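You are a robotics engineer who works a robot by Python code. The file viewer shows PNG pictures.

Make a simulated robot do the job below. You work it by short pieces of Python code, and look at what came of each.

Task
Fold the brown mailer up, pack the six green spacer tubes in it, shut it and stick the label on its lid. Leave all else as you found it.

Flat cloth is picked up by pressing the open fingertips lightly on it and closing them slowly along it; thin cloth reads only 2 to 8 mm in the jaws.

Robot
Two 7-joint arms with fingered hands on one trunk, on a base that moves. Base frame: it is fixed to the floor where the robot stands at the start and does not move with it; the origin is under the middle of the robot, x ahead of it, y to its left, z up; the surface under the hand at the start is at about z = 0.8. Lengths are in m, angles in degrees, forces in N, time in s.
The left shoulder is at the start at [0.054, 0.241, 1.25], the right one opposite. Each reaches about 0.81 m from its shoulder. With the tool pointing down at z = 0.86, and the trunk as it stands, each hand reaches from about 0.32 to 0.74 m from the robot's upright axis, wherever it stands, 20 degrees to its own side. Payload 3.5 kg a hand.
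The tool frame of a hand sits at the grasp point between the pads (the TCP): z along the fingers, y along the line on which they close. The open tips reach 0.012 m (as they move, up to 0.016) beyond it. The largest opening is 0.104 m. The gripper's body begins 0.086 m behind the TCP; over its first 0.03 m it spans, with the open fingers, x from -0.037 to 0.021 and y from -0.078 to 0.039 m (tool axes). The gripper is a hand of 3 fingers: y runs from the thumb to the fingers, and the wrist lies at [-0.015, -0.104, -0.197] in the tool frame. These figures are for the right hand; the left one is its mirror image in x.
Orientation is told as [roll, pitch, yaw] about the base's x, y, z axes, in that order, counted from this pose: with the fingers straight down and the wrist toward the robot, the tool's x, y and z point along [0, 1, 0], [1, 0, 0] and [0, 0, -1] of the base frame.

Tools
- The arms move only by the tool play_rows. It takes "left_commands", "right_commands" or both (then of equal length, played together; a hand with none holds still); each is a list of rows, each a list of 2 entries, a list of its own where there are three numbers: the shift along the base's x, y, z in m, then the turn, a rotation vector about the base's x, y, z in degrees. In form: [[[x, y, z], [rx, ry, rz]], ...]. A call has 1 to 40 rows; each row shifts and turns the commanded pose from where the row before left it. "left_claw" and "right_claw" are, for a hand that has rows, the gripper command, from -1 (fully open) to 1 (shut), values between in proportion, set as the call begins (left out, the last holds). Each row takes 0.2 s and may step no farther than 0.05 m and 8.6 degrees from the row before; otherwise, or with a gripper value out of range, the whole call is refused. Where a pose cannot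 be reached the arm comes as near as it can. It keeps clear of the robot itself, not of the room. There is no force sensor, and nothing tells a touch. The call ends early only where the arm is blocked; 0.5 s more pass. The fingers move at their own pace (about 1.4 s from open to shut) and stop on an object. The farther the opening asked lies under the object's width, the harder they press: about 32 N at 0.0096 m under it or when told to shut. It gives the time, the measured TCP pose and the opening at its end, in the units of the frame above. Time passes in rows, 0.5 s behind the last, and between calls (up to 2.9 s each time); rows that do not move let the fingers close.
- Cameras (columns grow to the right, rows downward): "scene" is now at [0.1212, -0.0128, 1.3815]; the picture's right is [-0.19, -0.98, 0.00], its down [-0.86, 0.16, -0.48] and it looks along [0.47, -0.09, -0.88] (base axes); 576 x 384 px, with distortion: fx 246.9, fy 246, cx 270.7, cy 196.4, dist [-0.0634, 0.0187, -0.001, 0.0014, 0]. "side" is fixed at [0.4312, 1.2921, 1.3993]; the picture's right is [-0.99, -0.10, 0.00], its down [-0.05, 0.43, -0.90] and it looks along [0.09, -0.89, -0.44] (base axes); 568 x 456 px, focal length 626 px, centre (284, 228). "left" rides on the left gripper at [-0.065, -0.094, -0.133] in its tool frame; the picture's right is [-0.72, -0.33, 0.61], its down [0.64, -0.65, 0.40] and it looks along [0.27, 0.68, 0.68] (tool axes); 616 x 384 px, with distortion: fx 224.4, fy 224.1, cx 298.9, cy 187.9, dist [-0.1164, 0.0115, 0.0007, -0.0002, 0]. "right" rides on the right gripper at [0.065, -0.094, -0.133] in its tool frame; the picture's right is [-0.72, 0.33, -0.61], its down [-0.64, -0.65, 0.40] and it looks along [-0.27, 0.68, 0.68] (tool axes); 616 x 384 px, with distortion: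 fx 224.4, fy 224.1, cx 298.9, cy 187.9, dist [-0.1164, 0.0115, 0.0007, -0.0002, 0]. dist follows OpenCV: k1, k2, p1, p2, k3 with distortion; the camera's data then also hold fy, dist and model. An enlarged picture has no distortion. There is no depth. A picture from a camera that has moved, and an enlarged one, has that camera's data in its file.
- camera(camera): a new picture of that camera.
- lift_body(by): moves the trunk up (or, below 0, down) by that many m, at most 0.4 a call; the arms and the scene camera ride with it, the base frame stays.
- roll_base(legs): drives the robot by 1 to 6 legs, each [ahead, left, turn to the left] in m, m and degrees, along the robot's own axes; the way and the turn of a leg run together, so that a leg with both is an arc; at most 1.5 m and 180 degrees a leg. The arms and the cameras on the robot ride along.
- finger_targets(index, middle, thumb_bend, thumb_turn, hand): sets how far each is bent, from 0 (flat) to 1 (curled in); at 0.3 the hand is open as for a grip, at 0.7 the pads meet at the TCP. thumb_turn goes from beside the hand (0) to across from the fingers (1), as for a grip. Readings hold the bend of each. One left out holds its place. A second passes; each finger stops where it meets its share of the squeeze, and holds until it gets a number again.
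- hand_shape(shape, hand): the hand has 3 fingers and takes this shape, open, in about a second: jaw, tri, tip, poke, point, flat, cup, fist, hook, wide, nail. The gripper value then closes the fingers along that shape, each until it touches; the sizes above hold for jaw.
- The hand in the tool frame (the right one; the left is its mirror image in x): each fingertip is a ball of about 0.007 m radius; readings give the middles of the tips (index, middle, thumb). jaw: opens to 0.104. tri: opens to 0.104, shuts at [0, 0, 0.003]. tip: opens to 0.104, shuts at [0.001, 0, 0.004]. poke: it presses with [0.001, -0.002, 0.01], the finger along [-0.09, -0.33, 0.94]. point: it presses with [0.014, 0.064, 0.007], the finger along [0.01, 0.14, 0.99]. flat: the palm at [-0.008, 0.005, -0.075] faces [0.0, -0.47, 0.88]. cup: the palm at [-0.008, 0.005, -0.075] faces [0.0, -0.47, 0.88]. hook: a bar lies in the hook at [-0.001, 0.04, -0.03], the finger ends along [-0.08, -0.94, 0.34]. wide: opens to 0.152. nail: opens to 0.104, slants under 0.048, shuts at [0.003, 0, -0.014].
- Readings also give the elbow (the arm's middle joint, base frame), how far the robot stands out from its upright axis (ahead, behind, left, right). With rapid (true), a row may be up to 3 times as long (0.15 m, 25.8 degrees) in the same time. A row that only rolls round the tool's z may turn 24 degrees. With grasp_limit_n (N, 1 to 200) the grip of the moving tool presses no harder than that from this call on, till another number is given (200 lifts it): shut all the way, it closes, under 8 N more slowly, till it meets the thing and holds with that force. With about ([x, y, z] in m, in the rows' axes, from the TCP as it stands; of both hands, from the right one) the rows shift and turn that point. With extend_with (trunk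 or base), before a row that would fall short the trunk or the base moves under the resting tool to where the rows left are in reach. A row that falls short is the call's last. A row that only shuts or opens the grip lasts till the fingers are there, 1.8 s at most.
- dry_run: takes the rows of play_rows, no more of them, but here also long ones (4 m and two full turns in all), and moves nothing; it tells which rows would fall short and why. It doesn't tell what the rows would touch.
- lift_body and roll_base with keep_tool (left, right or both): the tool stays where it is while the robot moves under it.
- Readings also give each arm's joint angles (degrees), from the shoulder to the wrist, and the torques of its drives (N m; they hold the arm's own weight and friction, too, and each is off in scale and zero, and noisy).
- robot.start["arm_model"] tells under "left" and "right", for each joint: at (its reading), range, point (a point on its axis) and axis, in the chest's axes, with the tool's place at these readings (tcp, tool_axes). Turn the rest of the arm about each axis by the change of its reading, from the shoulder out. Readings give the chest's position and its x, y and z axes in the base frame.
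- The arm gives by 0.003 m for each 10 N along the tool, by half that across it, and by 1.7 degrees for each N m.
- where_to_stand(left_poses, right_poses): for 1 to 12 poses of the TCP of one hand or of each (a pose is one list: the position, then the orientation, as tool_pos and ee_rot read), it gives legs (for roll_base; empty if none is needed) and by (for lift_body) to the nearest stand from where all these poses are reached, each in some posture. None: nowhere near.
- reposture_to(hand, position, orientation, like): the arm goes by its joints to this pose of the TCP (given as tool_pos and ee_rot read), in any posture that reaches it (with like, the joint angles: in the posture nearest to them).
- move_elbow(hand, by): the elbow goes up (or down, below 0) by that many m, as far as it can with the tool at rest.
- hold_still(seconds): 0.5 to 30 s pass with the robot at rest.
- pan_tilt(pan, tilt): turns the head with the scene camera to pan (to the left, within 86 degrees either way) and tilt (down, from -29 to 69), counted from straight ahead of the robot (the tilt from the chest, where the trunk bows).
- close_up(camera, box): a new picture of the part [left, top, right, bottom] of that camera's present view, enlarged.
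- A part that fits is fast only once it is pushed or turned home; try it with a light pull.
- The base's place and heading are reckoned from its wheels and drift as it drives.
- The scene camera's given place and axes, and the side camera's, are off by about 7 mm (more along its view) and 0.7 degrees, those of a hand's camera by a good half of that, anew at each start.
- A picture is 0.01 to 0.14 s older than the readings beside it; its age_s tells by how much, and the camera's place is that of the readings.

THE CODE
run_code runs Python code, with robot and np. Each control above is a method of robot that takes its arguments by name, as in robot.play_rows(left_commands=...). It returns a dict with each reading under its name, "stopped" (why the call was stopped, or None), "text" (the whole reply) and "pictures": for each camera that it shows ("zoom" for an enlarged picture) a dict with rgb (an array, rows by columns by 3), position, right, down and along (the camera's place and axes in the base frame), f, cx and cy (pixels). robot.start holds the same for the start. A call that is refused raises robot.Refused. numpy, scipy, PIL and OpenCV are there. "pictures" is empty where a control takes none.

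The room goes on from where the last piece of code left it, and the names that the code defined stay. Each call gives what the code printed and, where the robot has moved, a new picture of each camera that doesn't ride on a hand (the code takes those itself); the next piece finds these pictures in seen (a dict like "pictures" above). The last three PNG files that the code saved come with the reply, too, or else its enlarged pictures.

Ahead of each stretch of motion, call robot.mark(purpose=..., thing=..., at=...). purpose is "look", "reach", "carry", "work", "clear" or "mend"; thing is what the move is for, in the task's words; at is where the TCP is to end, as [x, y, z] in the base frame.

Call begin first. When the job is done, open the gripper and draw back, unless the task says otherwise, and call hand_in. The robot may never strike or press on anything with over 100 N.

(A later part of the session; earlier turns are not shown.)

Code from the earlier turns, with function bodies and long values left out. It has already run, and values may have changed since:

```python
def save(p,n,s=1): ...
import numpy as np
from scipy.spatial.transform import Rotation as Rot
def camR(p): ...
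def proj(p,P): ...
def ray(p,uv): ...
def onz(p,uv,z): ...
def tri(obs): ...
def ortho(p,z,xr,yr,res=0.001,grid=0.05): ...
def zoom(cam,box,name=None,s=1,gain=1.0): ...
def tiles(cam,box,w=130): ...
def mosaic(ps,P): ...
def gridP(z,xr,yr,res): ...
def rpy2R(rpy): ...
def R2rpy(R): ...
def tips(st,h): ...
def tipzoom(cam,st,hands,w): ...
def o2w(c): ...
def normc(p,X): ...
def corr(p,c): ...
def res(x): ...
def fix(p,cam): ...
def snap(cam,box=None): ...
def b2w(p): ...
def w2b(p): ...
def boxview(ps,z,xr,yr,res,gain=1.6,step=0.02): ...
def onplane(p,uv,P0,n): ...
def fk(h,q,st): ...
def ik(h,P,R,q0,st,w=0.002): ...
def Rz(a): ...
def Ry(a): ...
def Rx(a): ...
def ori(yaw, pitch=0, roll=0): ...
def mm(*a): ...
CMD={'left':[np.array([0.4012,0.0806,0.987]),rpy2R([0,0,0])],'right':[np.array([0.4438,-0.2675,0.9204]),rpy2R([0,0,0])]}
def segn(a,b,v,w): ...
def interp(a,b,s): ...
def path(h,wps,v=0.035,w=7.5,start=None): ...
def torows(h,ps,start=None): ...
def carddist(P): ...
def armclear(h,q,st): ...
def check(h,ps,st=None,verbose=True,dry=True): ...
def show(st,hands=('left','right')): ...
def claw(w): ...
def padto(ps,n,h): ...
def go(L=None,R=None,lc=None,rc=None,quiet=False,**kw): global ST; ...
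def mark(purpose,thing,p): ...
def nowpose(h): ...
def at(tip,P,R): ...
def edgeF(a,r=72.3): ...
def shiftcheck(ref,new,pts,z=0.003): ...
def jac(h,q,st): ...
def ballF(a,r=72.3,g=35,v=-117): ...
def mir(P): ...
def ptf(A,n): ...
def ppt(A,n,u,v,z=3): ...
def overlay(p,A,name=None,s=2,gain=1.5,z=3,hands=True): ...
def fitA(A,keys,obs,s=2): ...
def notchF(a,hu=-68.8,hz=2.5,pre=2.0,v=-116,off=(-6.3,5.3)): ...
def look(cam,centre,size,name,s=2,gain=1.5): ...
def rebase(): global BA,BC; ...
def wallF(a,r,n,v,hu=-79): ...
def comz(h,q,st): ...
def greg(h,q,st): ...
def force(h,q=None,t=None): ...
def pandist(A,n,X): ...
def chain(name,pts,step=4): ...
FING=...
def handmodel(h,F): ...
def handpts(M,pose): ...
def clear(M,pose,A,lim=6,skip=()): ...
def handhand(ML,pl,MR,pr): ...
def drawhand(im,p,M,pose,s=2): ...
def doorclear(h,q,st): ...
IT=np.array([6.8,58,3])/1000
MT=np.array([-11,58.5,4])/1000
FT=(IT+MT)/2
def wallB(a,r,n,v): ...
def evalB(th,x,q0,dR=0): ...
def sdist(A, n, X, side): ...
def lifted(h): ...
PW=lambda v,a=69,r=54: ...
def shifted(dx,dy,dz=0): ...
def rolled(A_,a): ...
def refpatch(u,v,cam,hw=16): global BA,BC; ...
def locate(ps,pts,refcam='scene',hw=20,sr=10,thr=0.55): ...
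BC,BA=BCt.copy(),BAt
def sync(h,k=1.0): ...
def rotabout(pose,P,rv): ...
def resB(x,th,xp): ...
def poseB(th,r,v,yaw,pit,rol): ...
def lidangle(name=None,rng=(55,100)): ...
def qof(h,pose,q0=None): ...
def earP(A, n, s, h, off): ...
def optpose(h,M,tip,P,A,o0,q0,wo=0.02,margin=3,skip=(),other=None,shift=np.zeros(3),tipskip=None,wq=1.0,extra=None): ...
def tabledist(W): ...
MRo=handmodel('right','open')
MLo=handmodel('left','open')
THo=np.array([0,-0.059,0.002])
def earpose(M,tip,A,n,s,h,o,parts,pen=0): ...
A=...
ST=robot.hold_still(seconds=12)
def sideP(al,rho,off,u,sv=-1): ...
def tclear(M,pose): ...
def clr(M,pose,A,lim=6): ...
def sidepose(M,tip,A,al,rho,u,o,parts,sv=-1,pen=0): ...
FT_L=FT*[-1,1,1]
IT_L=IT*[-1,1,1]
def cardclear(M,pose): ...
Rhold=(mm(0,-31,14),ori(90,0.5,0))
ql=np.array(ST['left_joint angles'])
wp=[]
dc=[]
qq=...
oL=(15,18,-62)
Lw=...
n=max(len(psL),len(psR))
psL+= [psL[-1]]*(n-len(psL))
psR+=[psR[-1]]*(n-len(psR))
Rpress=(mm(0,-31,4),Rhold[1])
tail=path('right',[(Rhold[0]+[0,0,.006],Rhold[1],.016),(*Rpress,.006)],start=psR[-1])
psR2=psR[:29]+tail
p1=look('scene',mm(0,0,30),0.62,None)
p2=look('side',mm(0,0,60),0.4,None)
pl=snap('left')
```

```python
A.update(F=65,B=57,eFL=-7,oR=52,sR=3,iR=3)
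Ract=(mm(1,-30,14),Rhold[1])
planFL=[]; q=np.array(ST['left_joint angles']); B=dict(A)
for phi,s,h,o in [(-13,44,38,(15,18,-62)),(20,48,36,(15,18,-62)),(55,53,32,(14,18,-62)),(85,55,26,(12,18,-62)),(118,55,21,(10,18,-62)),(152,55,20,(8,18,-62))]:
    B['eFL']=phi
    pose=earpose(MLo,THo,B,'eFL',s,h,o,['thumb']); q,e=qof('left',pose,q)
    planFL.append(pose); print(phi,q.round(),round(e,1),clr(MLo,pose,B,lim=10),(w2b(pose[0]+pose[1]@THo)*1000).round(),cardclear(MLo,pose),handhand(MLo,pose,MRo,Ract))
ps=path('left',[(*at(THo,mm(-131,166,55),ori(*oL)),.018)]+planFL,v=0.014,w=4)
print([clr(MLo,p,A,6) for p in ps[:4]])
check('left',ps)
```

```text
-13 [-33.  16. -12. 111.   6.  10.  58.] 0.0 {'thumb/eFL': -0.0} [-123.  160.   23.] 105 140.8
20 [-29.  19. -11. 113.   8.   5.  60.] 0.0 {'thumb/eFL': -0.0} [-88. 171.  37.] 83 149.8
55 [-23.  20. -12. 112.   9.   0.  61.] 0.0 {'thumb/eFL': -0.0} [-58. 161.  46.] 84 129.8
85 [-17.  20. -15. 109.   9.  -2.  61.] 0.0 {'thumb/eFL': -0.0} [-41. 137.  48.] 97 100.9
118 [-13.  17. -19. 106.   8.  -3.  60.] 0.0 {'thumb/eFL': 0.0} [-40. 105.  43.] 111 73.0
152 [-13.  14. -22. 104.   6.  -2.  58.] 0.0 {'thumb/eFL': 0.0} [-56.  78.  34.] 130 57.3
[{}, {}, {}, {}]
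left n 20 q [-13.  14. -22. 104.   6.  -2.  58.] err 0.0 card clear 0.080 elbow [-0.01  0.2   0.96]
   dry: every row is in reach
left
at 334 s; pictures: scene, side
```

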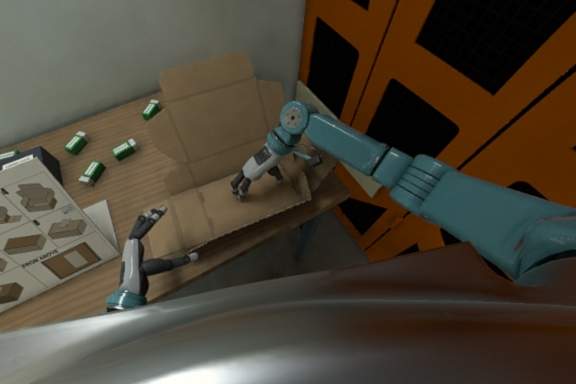

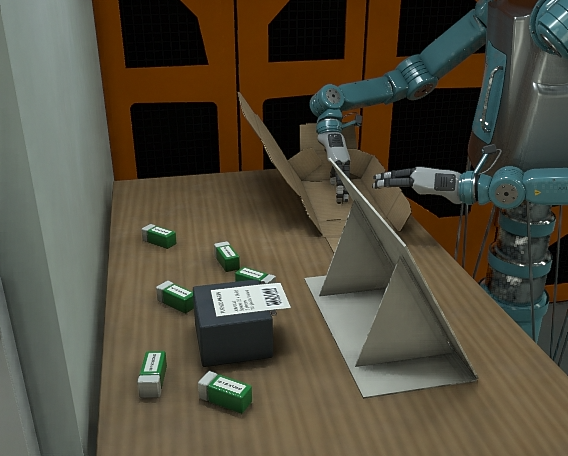

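```python
mark('work','front left ear of the mailer',ps[-1][0])
go(L=ps)
B=dict(A); B['eFL']=145
p1=look('scene',mm(-30,90,30),0.4,None); overlay(p1,B,'a.png')
p2=look('side',mm(-30,90,40),0.3,None); overlay(p2,B,'b.png')
pr=snap('right'); overlay(pr,B,'c.png')
```

```text
left tcp(box) [-2.  89.1 54. ] dev [-0.7  1.3  0.7] rotdev [-0.3 -0.2 -0.2] w 0.0921 jaw [0.3, 0.3, 0.38, 0.97]
    tips(box) [[51.9, 91.9, 76.1], [58.2, 99.1, 62.0], [-53.0, 79.8, 37.1]] q [-12.4, 14.8, -21.8, 104.1, 8.1, -1.7, 57.1]
at 343 s; pictures: scene, side, a.png, b.png, c.png
```

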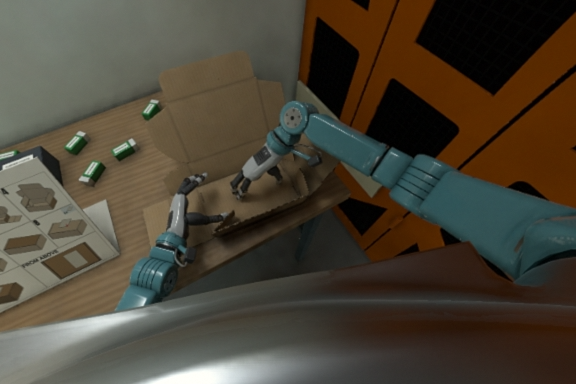

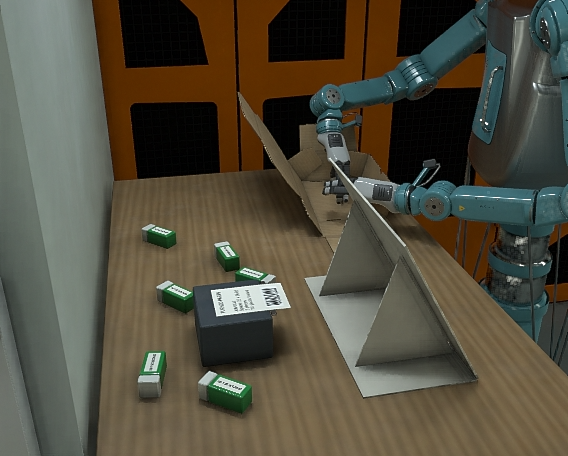

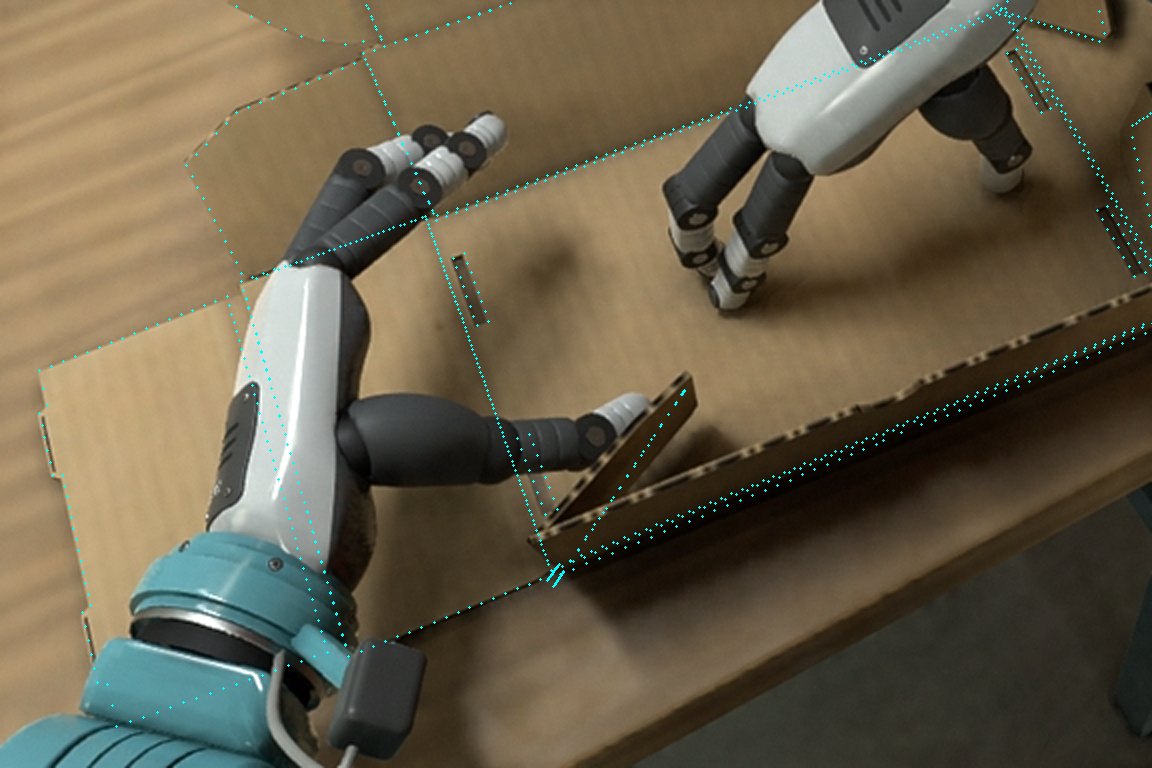

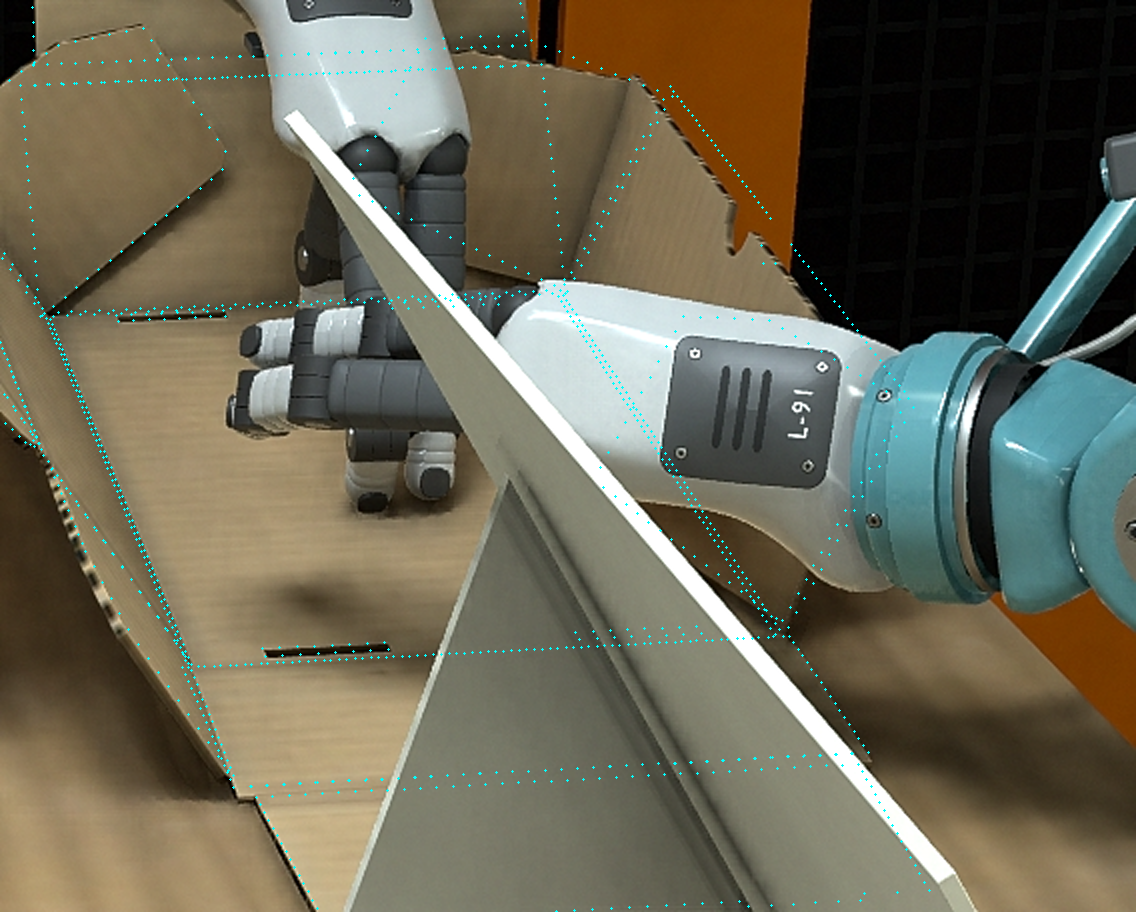

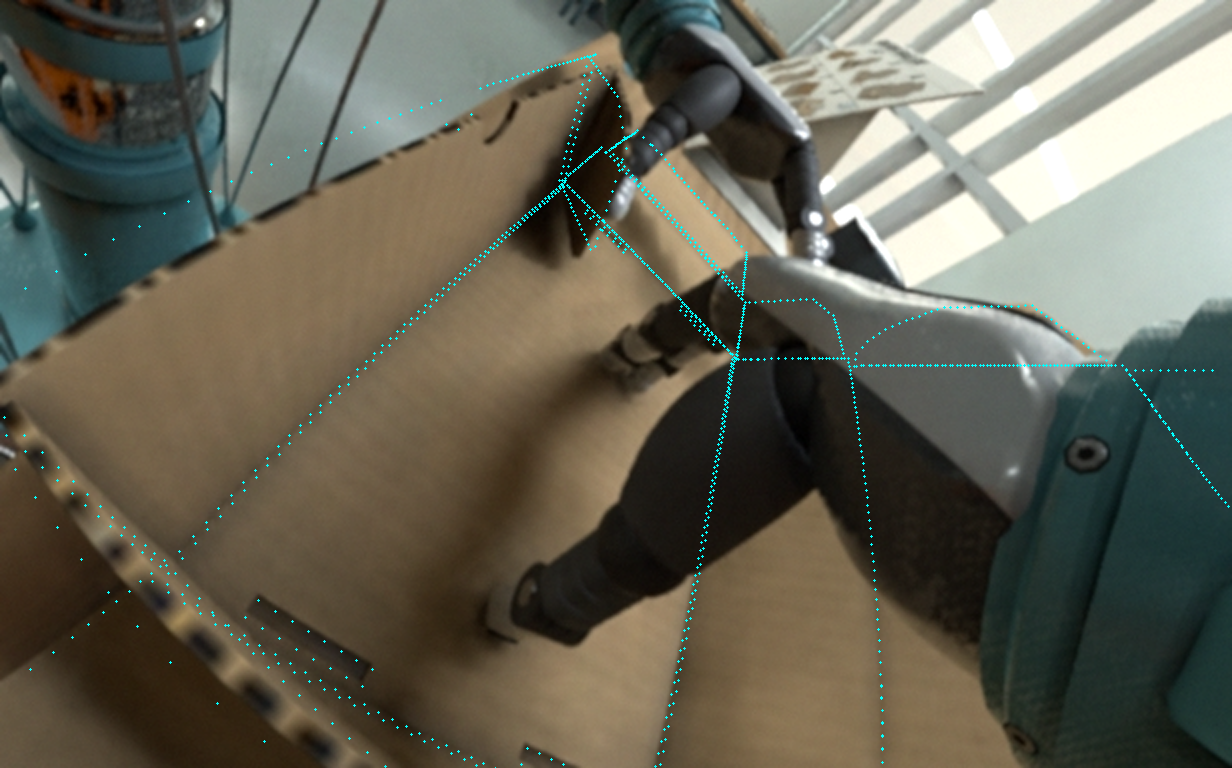

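```python
A.update(F=74,eFL=90)
planBL=[]; q=np.array(ST['left_joint angles']); B=dict(A)
for phi,s,h,o in [(-5,42,50,(28,-32,-72)),(22,48,46,(26,-32,-72)),(55,53,40,(22,-32,-70)),(85,55,34,(18,-34,-68)),(118,55,31,(14,-36,-68)),(150,55,30,(12,-38,-68))]:
    B['eBL']=phi
    pose=earpose(MLo,FT_L,B,'eBL',s,h-8,o,['index','middle']); q,e=qof('left',pose,q)
    planBL.append(pose); print(phi,q.round(),round(e,1),clr(MLo,pose,B,lim=10),(w2b(pose[0]+pose[1]@IT_L)*1000).round(),cardclear(MLo,pose),round(armclear('left',q,ST)[0],3),handhand(MLo,pose,MRo,Ract))
wps=[planFL[4],planFL[3],(*at(THo,mm(-48,165,58),ori(16,10,-63)),.016),
     (*at(IT_L,mm(85,218,55),ori(30,-22,-70)),.025),(*at(IT_L,mm(138,212,40),ori(34,-32,-72)),.022),(*at(IT_L,mm(132,185,37),ori(30,-32,-72)),.015),planBL[0]]
ps=path('left',wps,v=0.016,w=6)
qq=np.array(ST['left_joint angles'])
for i,p in enumerate(ps):
    qq,e=qof('left',p,qq)
    if i>5: print(i,clr(MLo,p,A,8),cardclear(MLo,p),round(armclear('left',qq,ST)[0],3))
check('left',ps+path('left',planBL[1:],start=planBL[0]))
```

```text
-5 [  1.   9.  -7.  99.  28. -37.  85.] 0.0 {'index/eBL': -2.8, 'table': -8.5} [152. 160.  15.] 58 0.049 79.6
22 [ -8.  12.  -6. 112.  29. -41.  86.] 0.0 {'index/eBL': -0.0} [106. 174.  40.] 76 0.063 92.5
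55 [-12.  14.  -7. 120.  29. -46.  86.] 0.0 {'index/eBL': -0.0, 'middle/eBL': 1.1} [ 69. 159.  57.] 100 0.089 100.2
85 [-10.  15. -10. 121.  31. -51.  86.] 0.0 {'index/eBL': 0.0, 'middle/eBL': 2.6} [ 53. 136.  60.] 118 0.105 93.9
118 [ -6.  15. -13. 118.  33. -54.  85.] 0.0 {'index/eBL': -0.0, 'middle/eBL': 3.5} [ 52. 104.  57.] 123 0.115 63.9
150 [  0.  13. -15. 112.  34. -55.  85.] 0.0 {'index/eBL': -0.0, 'middle/eBL': 3.3} [66. 78. 47.] 116 0.106 48.2
6 {} 93 0.086
7 {} 83 0.08
8 {} 73 0.069
9 {} 68 0.064
10 {} 64 0.059
11 {} 61 0.055
12 {} 58 0.051
13 {} 55 0.048
14 {} 54 0.045
15 {} 56 0.047
16 {} 58 0.045
17 {} 52 0.038
18 {} 58 0.045
19 {'index/eBL': 2.4} 64 0.053
20 {'index/eBL': 2.2, 'table': 6.4} 62 0.053
21 {'index/eBL': 1.6, 'table': -1.0} 60 0.053
22 {'index/eBL': 0.7, 'table': -8.5} 58 0.049
left n 30 q [ -0.  11. -14. 112.  34. -56.  82.] err 0.0 card clear 0.038 elbow [0.05 0.18 0.95]
   dry: every row is in reach
left
at 346 s; pictures: scene, side
```

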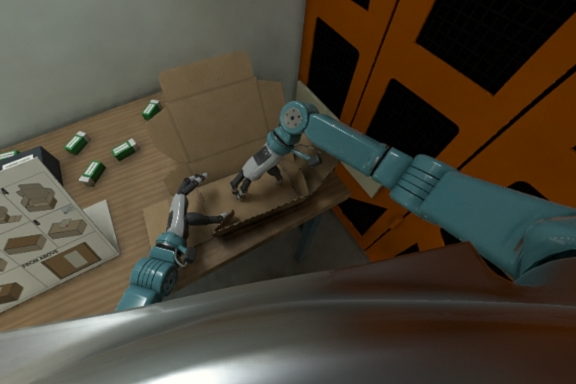

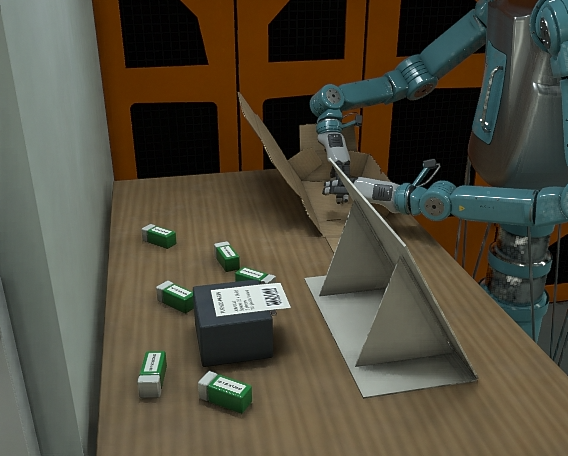

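```python
wps=[planFL[4],planFL[3],(*at(THo,mm(-48,165,58),ori(16,10,-63)),.016),
     (*at(IT_L,mm(85,218,55),ori(26,-22,-70)),.025),(*at(IT_L,mm(138,212,40),ori(28,-32,-72)),.022),(*at(IT_L,mm(133,178,37),ori(24,-32,-72)),.015)]
ps=path('left',wps,v=0.016,w=6)
print([(clr(MLo,p,A,6),cardclear(MLo,p)) for p in ps[10:]])
ps2=path('left',planBL[1:],v=0.014,w=4,start=ps[-1])
check('left',ps+ps2)
mark('reach','back left ear of the mailer',ps[-1][0])
go(L=ps)
p0=look('scene',mm(30,130,30),0.4,None); overlay(p0,A,'c.png')
```

```text
[({}, 63), ({}, 58), ({}, 55), ({}, 51), ({}, 48), ({}, 48), ({}, 47), ({}, 35), ({}, 41), ({}, 45), ({'index/eBL': 2.3}, 50)]
left n 34 q [  0.  13. -16. 112.  34. -55.  85.] err 0.0 card clear 0.022 elbow [0.05 0.19 0.95]
   dry: every row is in reach
left 
left tcp(box) [ 82.4 163.4  62.6] dev [-1.   2.1 -0.4] rotdev [-0.1 -0.1  0.1] w 0.1018 jaw [0.3, 0.3, 0.22, 0.97]
    tips(box) [[131.2, 181.0, 36.2], [123.8, 181.5, 20.9], [37.5, 141.0, 93.5]] q [-2.9, 19.2, -8.8, 106.0, 35.0, -38.1, 87.5]
at 355 s; pictures: scene, side, c.png
```

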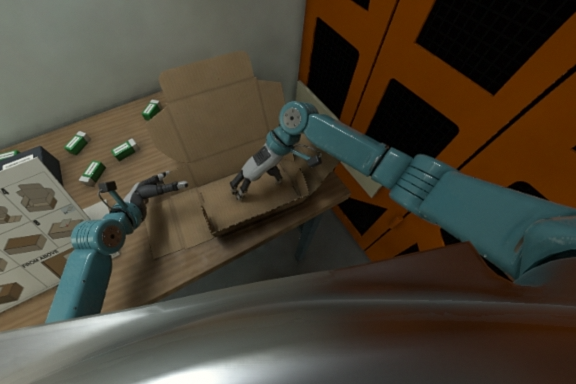

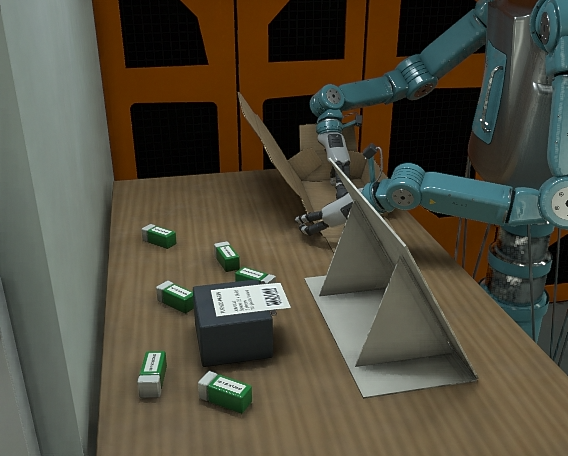

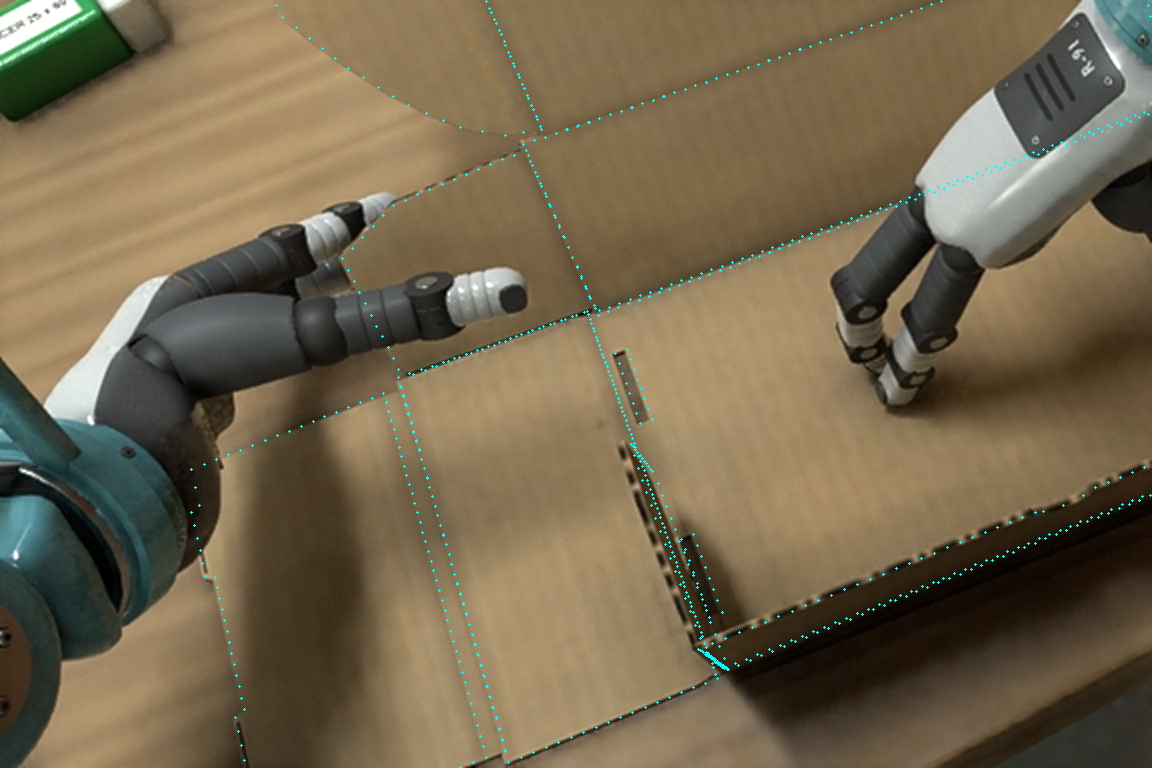

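```python
mark('work','back left ear of the mailer',ps2[-1][0])
go(L=ps2)
A.update(F=76,eFL=87)
B=dict(A); B['eBL']=145; B['B']=62
p1=look('scene',mm(30,90,30),0.4,None); overlay(p1,B,'a.png')
p2=look('side',mm(30,90,60),0.35,None); overlay(p2,B,'b.png')
```

```text
left tcp(box) [17.9 75.5 77.6] dev [ 0.8  2.5 -0.6] rotdev [-0.1  0.3 -0.1] w 0.0944 jaw [0.33, 0.3, 0.34, 0.97]
    tips(box) [[64.2, 81.5, 46.1], [56.7, 84.5, 31.0], [-27.3, 63.9, 113.7]] q [1.0, 15.6, -17.3, 111.8, 34.9, -53.7, 87.2]
at 361 s; pictures: scene, side, a.png, b.png
```

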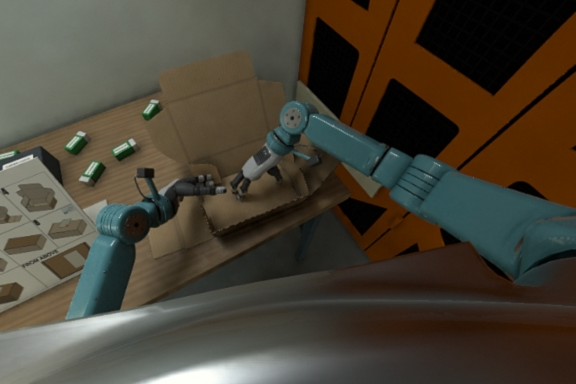

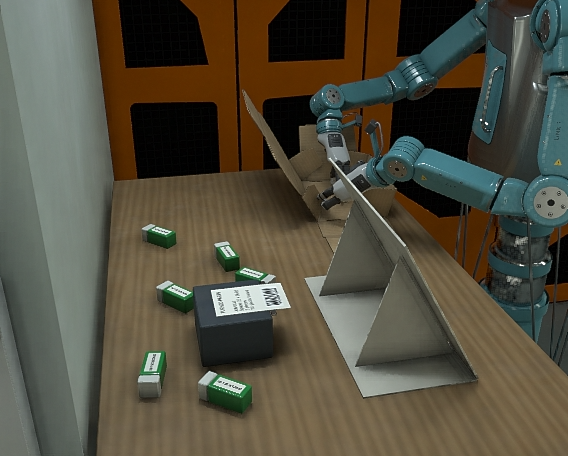

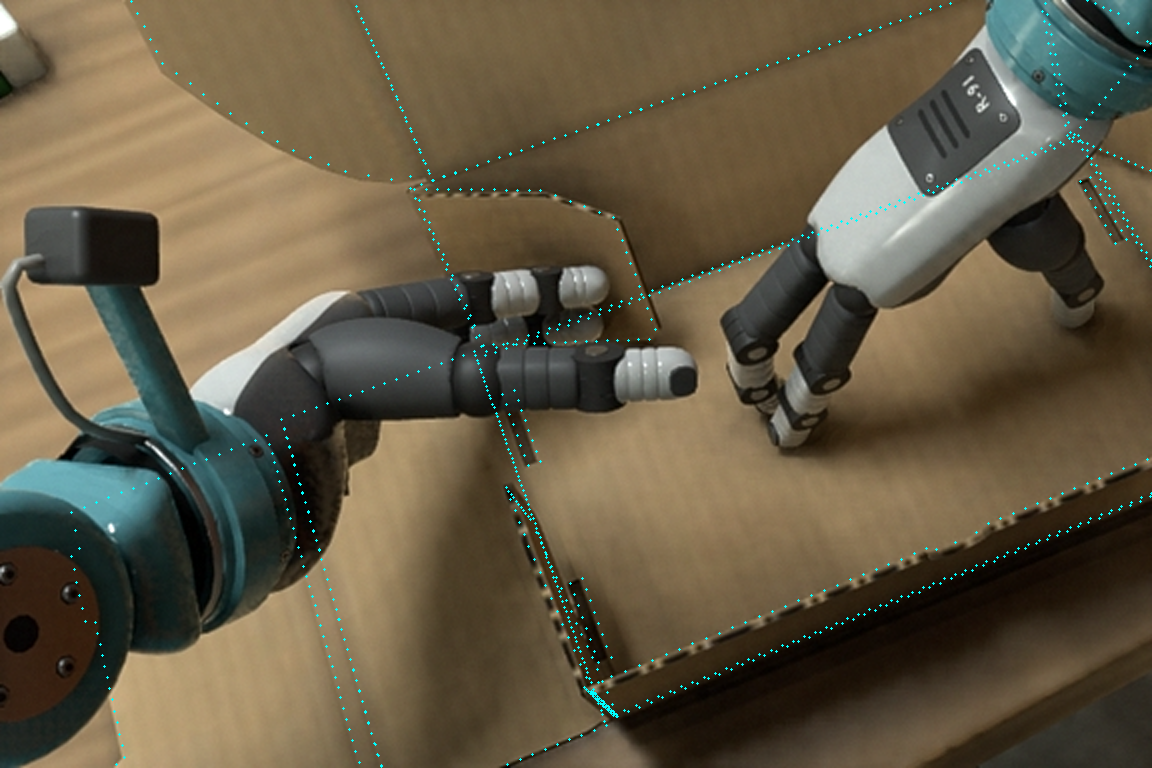

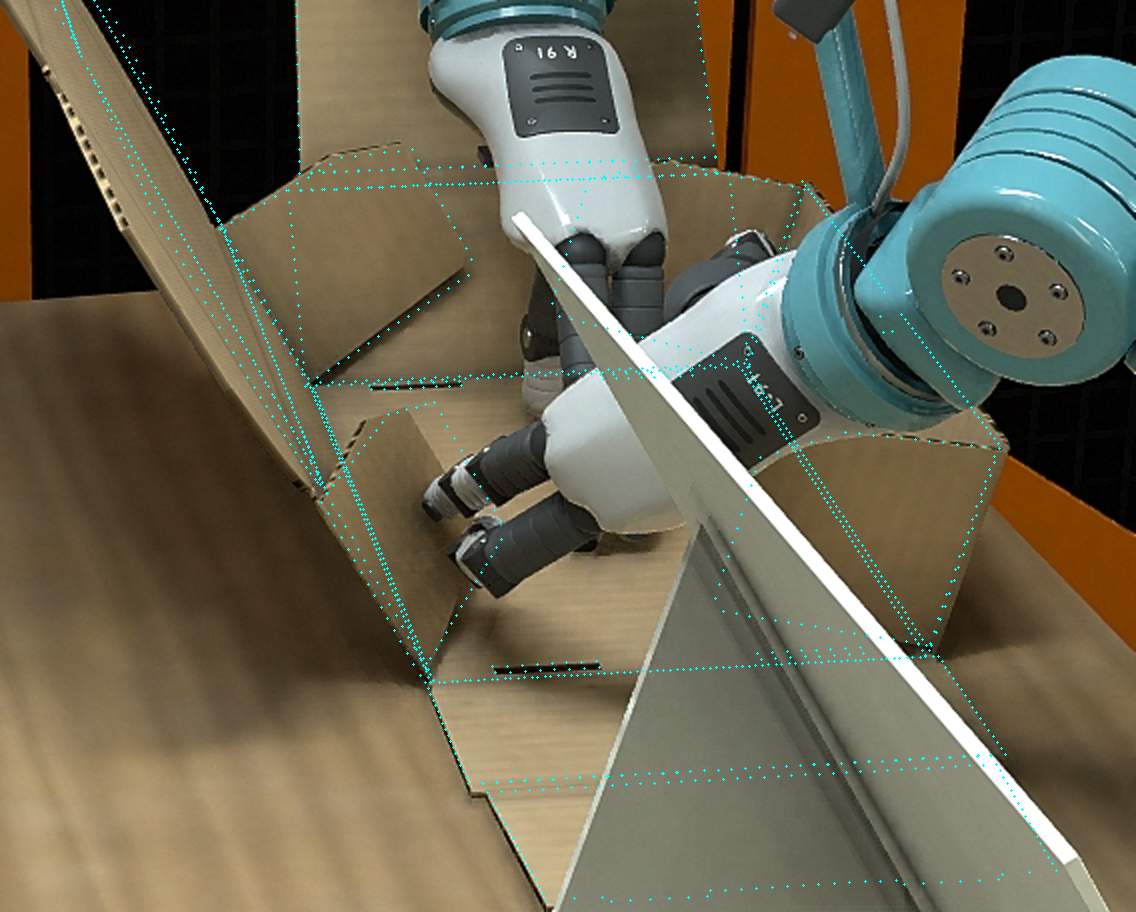

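```python
def linkpt(w,k,z,h='left'):
    s=w/0.104; P=np.array(FING['shut'][k])*(1-s)+np.array(FING['open'][k])*s
    p=np.array([np.interp(z,P[::-1,2],P[::-1,i]) for i in range(3)])
    if h=='left': p[0]*=-1
    return p
from scipy.optimize import brentq
def twopt(Pb,Pf,zc=-15,dip=8,w=None):
    Pb,Pf=np.array(Pb,float),np.array(Pf,float); d=np.linalg.norm(Pb-Pf)
    f=lambda w: np.linalg.norm(linkpt(w,'m',zc)-linkpt(w,'t',zc))-d
    if w is None: w=0.104 if f(0.104)<0 else brentq(f,0,0.104)
    a,b=linkpt(w,'m',zc),linkpt(w,'t',zc); e=(a-b)/np.linalg.norm(a-b)
    E=(Pb-Pf)/d; zt=np.array([0,-np.cos(np.radians(dip)),-np.sin(np.radians(dip))])
    R=Rot.align_vectors([E,zt],[e,[0,0,1]],weights=[1e3,1])[0].as_matrix()
    Rw=Rz(BA)@R
    return at(a/1000,mm(Pb),Rw),w
def onear(n,theta,s,r,press,v=123):
    hh=70.3-3.3*s/50+r; R_=np.hypot(s,hh)-press; a=np.arctan2(s,hh)-np.radians(90-theta)
    sg=1 if n=='B' else -1
    return np.array([sg*(79-R_*np.sin(a)),v,1.5+R_*np.cos(a)])
A.update(B=61,eBL=87)
q=np.array(ST['left_joint angles'])
for tb,tf,pr_ in [(61,None,-12),(61,None,4),(74,76,4),(82,83,5),(91,91,0)]:
    Pb=onear('B',tb,42,8,pr_); Pf=onear('F',tf,41,9.3,pr_) if tf else Pb+[-118,0,108-Pb[2]]
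    pose,w=twopt(Pb,Pf); B=dict(A); B.update(B=tb,F=tf or 76); M=handmodel('left',w); q,e=qof('left',pose,q)
    print(tb,Pb.round(),Pf.round(),round(w,3),q.round(),round(e,1),clr(M,pose,B,12),cardclear(M,pose),round(armclear('left',q,ST)[0],3),handhand(M,pose,MRo,Ract))
B=dict(A); B.update(B=91,F=91); print(clr(MRo,Ract,B,30))
```

```text
61 [ 79. 123. 100.] [-39. 123. 108.] 0.102 [ -9.   0.   4. 103.  85. -44.  -3.] 0.0 {'middle/eBL': 10.9} 67 0.057 87.3
61 [ 79. 123.  84.] [-39. 123. 108.] 0.104 [ -8.   1.   4. 104.  78. -45.  10.] 0.0 {'middle/eBL': -3.7} 68 0.058 81.9
74 [ 60. 123.  82.] [-59. 123.  82.] 0.103 [-11.  -4.   8.  99.  91. -48. -17.] 0.0 {'middle/eBL': -3.7, 'thumb/eFL': -3.7} 69 0.059 71.1
82 [ 50. 123.  77.] [-49. 123.  78.] 0.076 [-11.  -5.   8.  97.  93. -49. -20.] 0.0 {'middle/eBL': -4.5, 'thumb/eFL': -4.5} 66 0.056 64.3
91 [ 36. 123.  76.] [-37. 123.  78.] 0.036 [-10.  -5.   9.  96.  94. -50. -24.] 0.0 {'middle/eBL': 0.2, 'thumb/eFL': 0.0} 63 0.053 59.8
{'index/base': 1.5, 'thumb/base': 0.3, 'middle/base': 0.5, 'wrist/lid': 11.5, 'wrist/tuck': 15.4, 'thumb/oR': 28.2, 'wrist/dR': 7.6, 'table': 3.3}
at 361 s; pictures: none, as the robot has not moved
```

```python
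Pb=onear('B',61,42,8,-12); hover,_=twopt(Pb,Pb+[-118,0,8],w=0.104)
wps=[planBL[4],planBL[3],(*at(IT_L,mm(52,146,72),ori(16,-28,-72)),.014),(*at(IT_L,mm(62,142,118),ori(8,-14,-78)),.018),(*hover,.016)]
ps=path('left',wps,v=0.015,w=5)
print([(i,clr(MLo,p,A,6)) for i,p in enumerate(ps) if i>3 and clr(MLo,p,A,6)])
check('left',ps)
mark('reach','left ears of the mailer',ps[-1][0])
go(L=ps)
p1=look('scene',mm(10,110,50),0.4,None); overlay(p1,A,'a.png')
p2=look('side',mm(10,110,70),0.3,None); overlay(p2,A,'b.png')
pr=snap('right'); overlay(pr,A,'c.png')
```

```text
[]
left n 14 q [  6.  42. -43. 103.  41.  10.  74.] err 0.0 card clear 0.058 elbow [0.08 0.32 1.01]
   dry: every row is in reach
left 
left tcp(box) [ 15.1 111.  107.6] dev [ 1.3  3.7 -0.2] rotdev [-0.3  0.   0.1] w 0.0975 jaw [0.31, 0.3, 0.34, 0.97]
    tips(box) [[71.3, 105.7, 114.4], [75.5, 108.2, 97.8], [-43.8, 109.5, 105.8]] q [7.8, 43.5, -45.5, 102.5, 47.9, 12.3, 69.2]
at 371 s; pictures: scene, side, a.png, b.png, c.png
```

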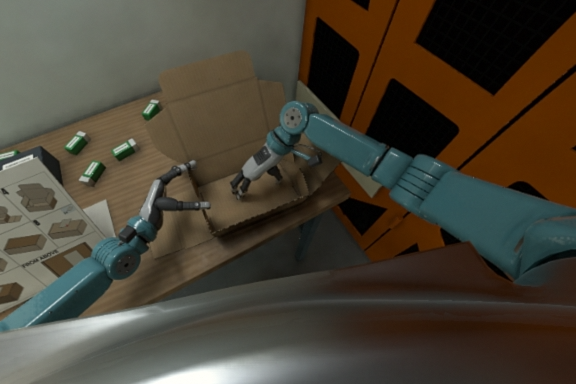

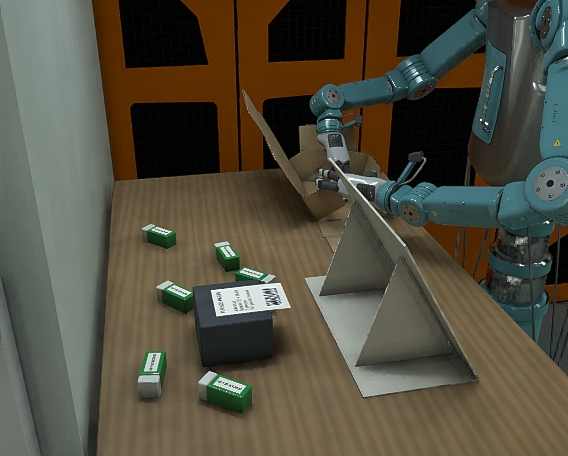

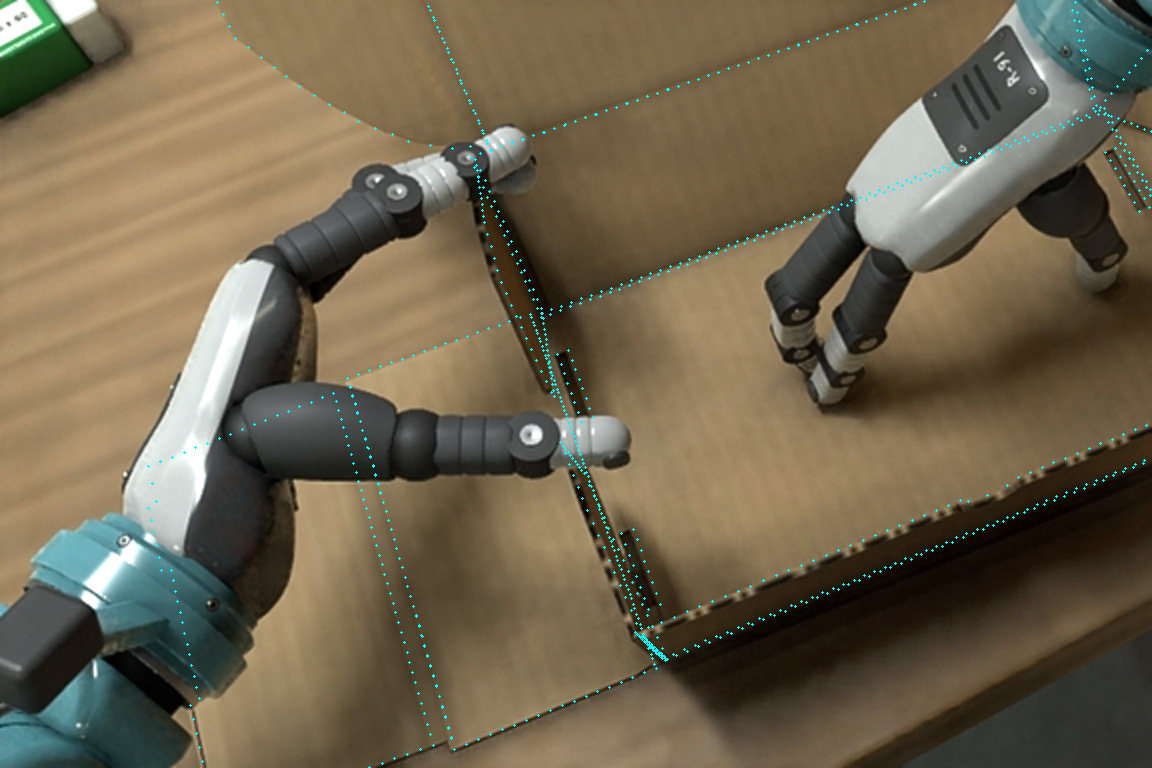

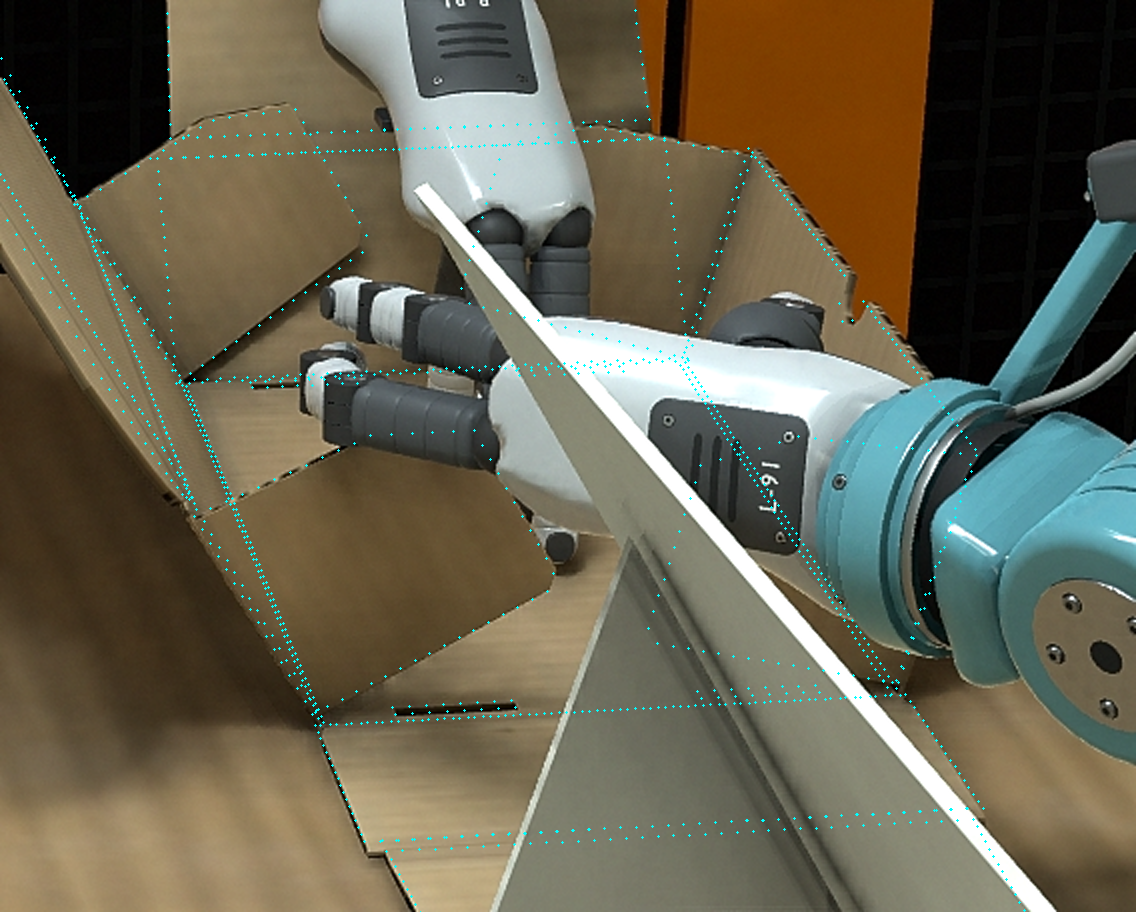

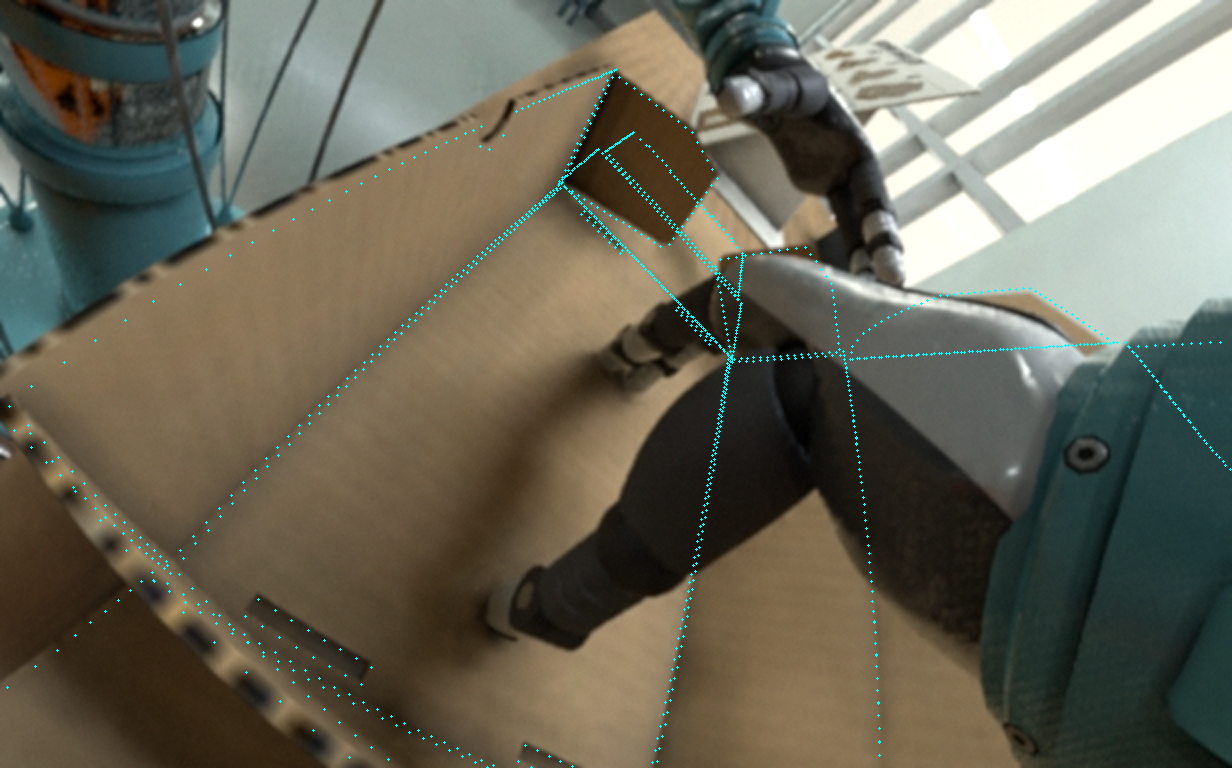

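```python
V=120
Pb=onear('B',61,42,8,4,V); k1,_=twopt(Pb,Pb+[-118,0,14],w=0.104)
Pb=onear('B',68,42,8,4.5,V); k2,_=twopt(Pb,Pb+[-118,0,10],w=0.104)
k3,w3=twopt(onear('B',74,42,8,4.5,V),onear('F',76,41,9.3,4.5,V),w=0.104)
ps=path('left',[k1,k2,k3],v=0.006,w=3)
check('left',ps)
mark('work','front and back walls of the mailer',ps[-1][0])
go(L=ps)
print(force('right'),force('left'))
B=dict(A); B.update(B=74)
p1=look('scene',mm(10,110,50),0.4,None); overlay(p1,B,'a.png')
p2=look('side',mm(10,110,70),0.3,None); overlay(p2,B,'b.png')
pr=snap('right'); overlay(pr,B,'c.png')
```

```text
left n 7 q [  6.  41. -48.  99.  44.  18.  67.] err 0.0 card clear 0.055 elbow [0.08 0.31 1.01]
   dry: every row is in reach
left 
left tcp(box) [ -4.5 106.4  86.2] dev [0.5 2.1 1.3] rotdev [-0.2 -0.3  0. ] w 0.0976 jaw [0.31, 0.3, 0.34, 0.97]
    tips(box) [[51.1, 101.0, 96.9], [56.4, 103.5, 80.6], [-63.3, 105.4, 81.3]] q [6.0, 41.4, -47.8, 99.1, 44.2, 18.8, 66.5]
[ -0.1   1.5 -18.1] [ 3.8 -2.9 -2.9]
at 380 s; pictures: scene, side, a.png, b.png, c.png
```

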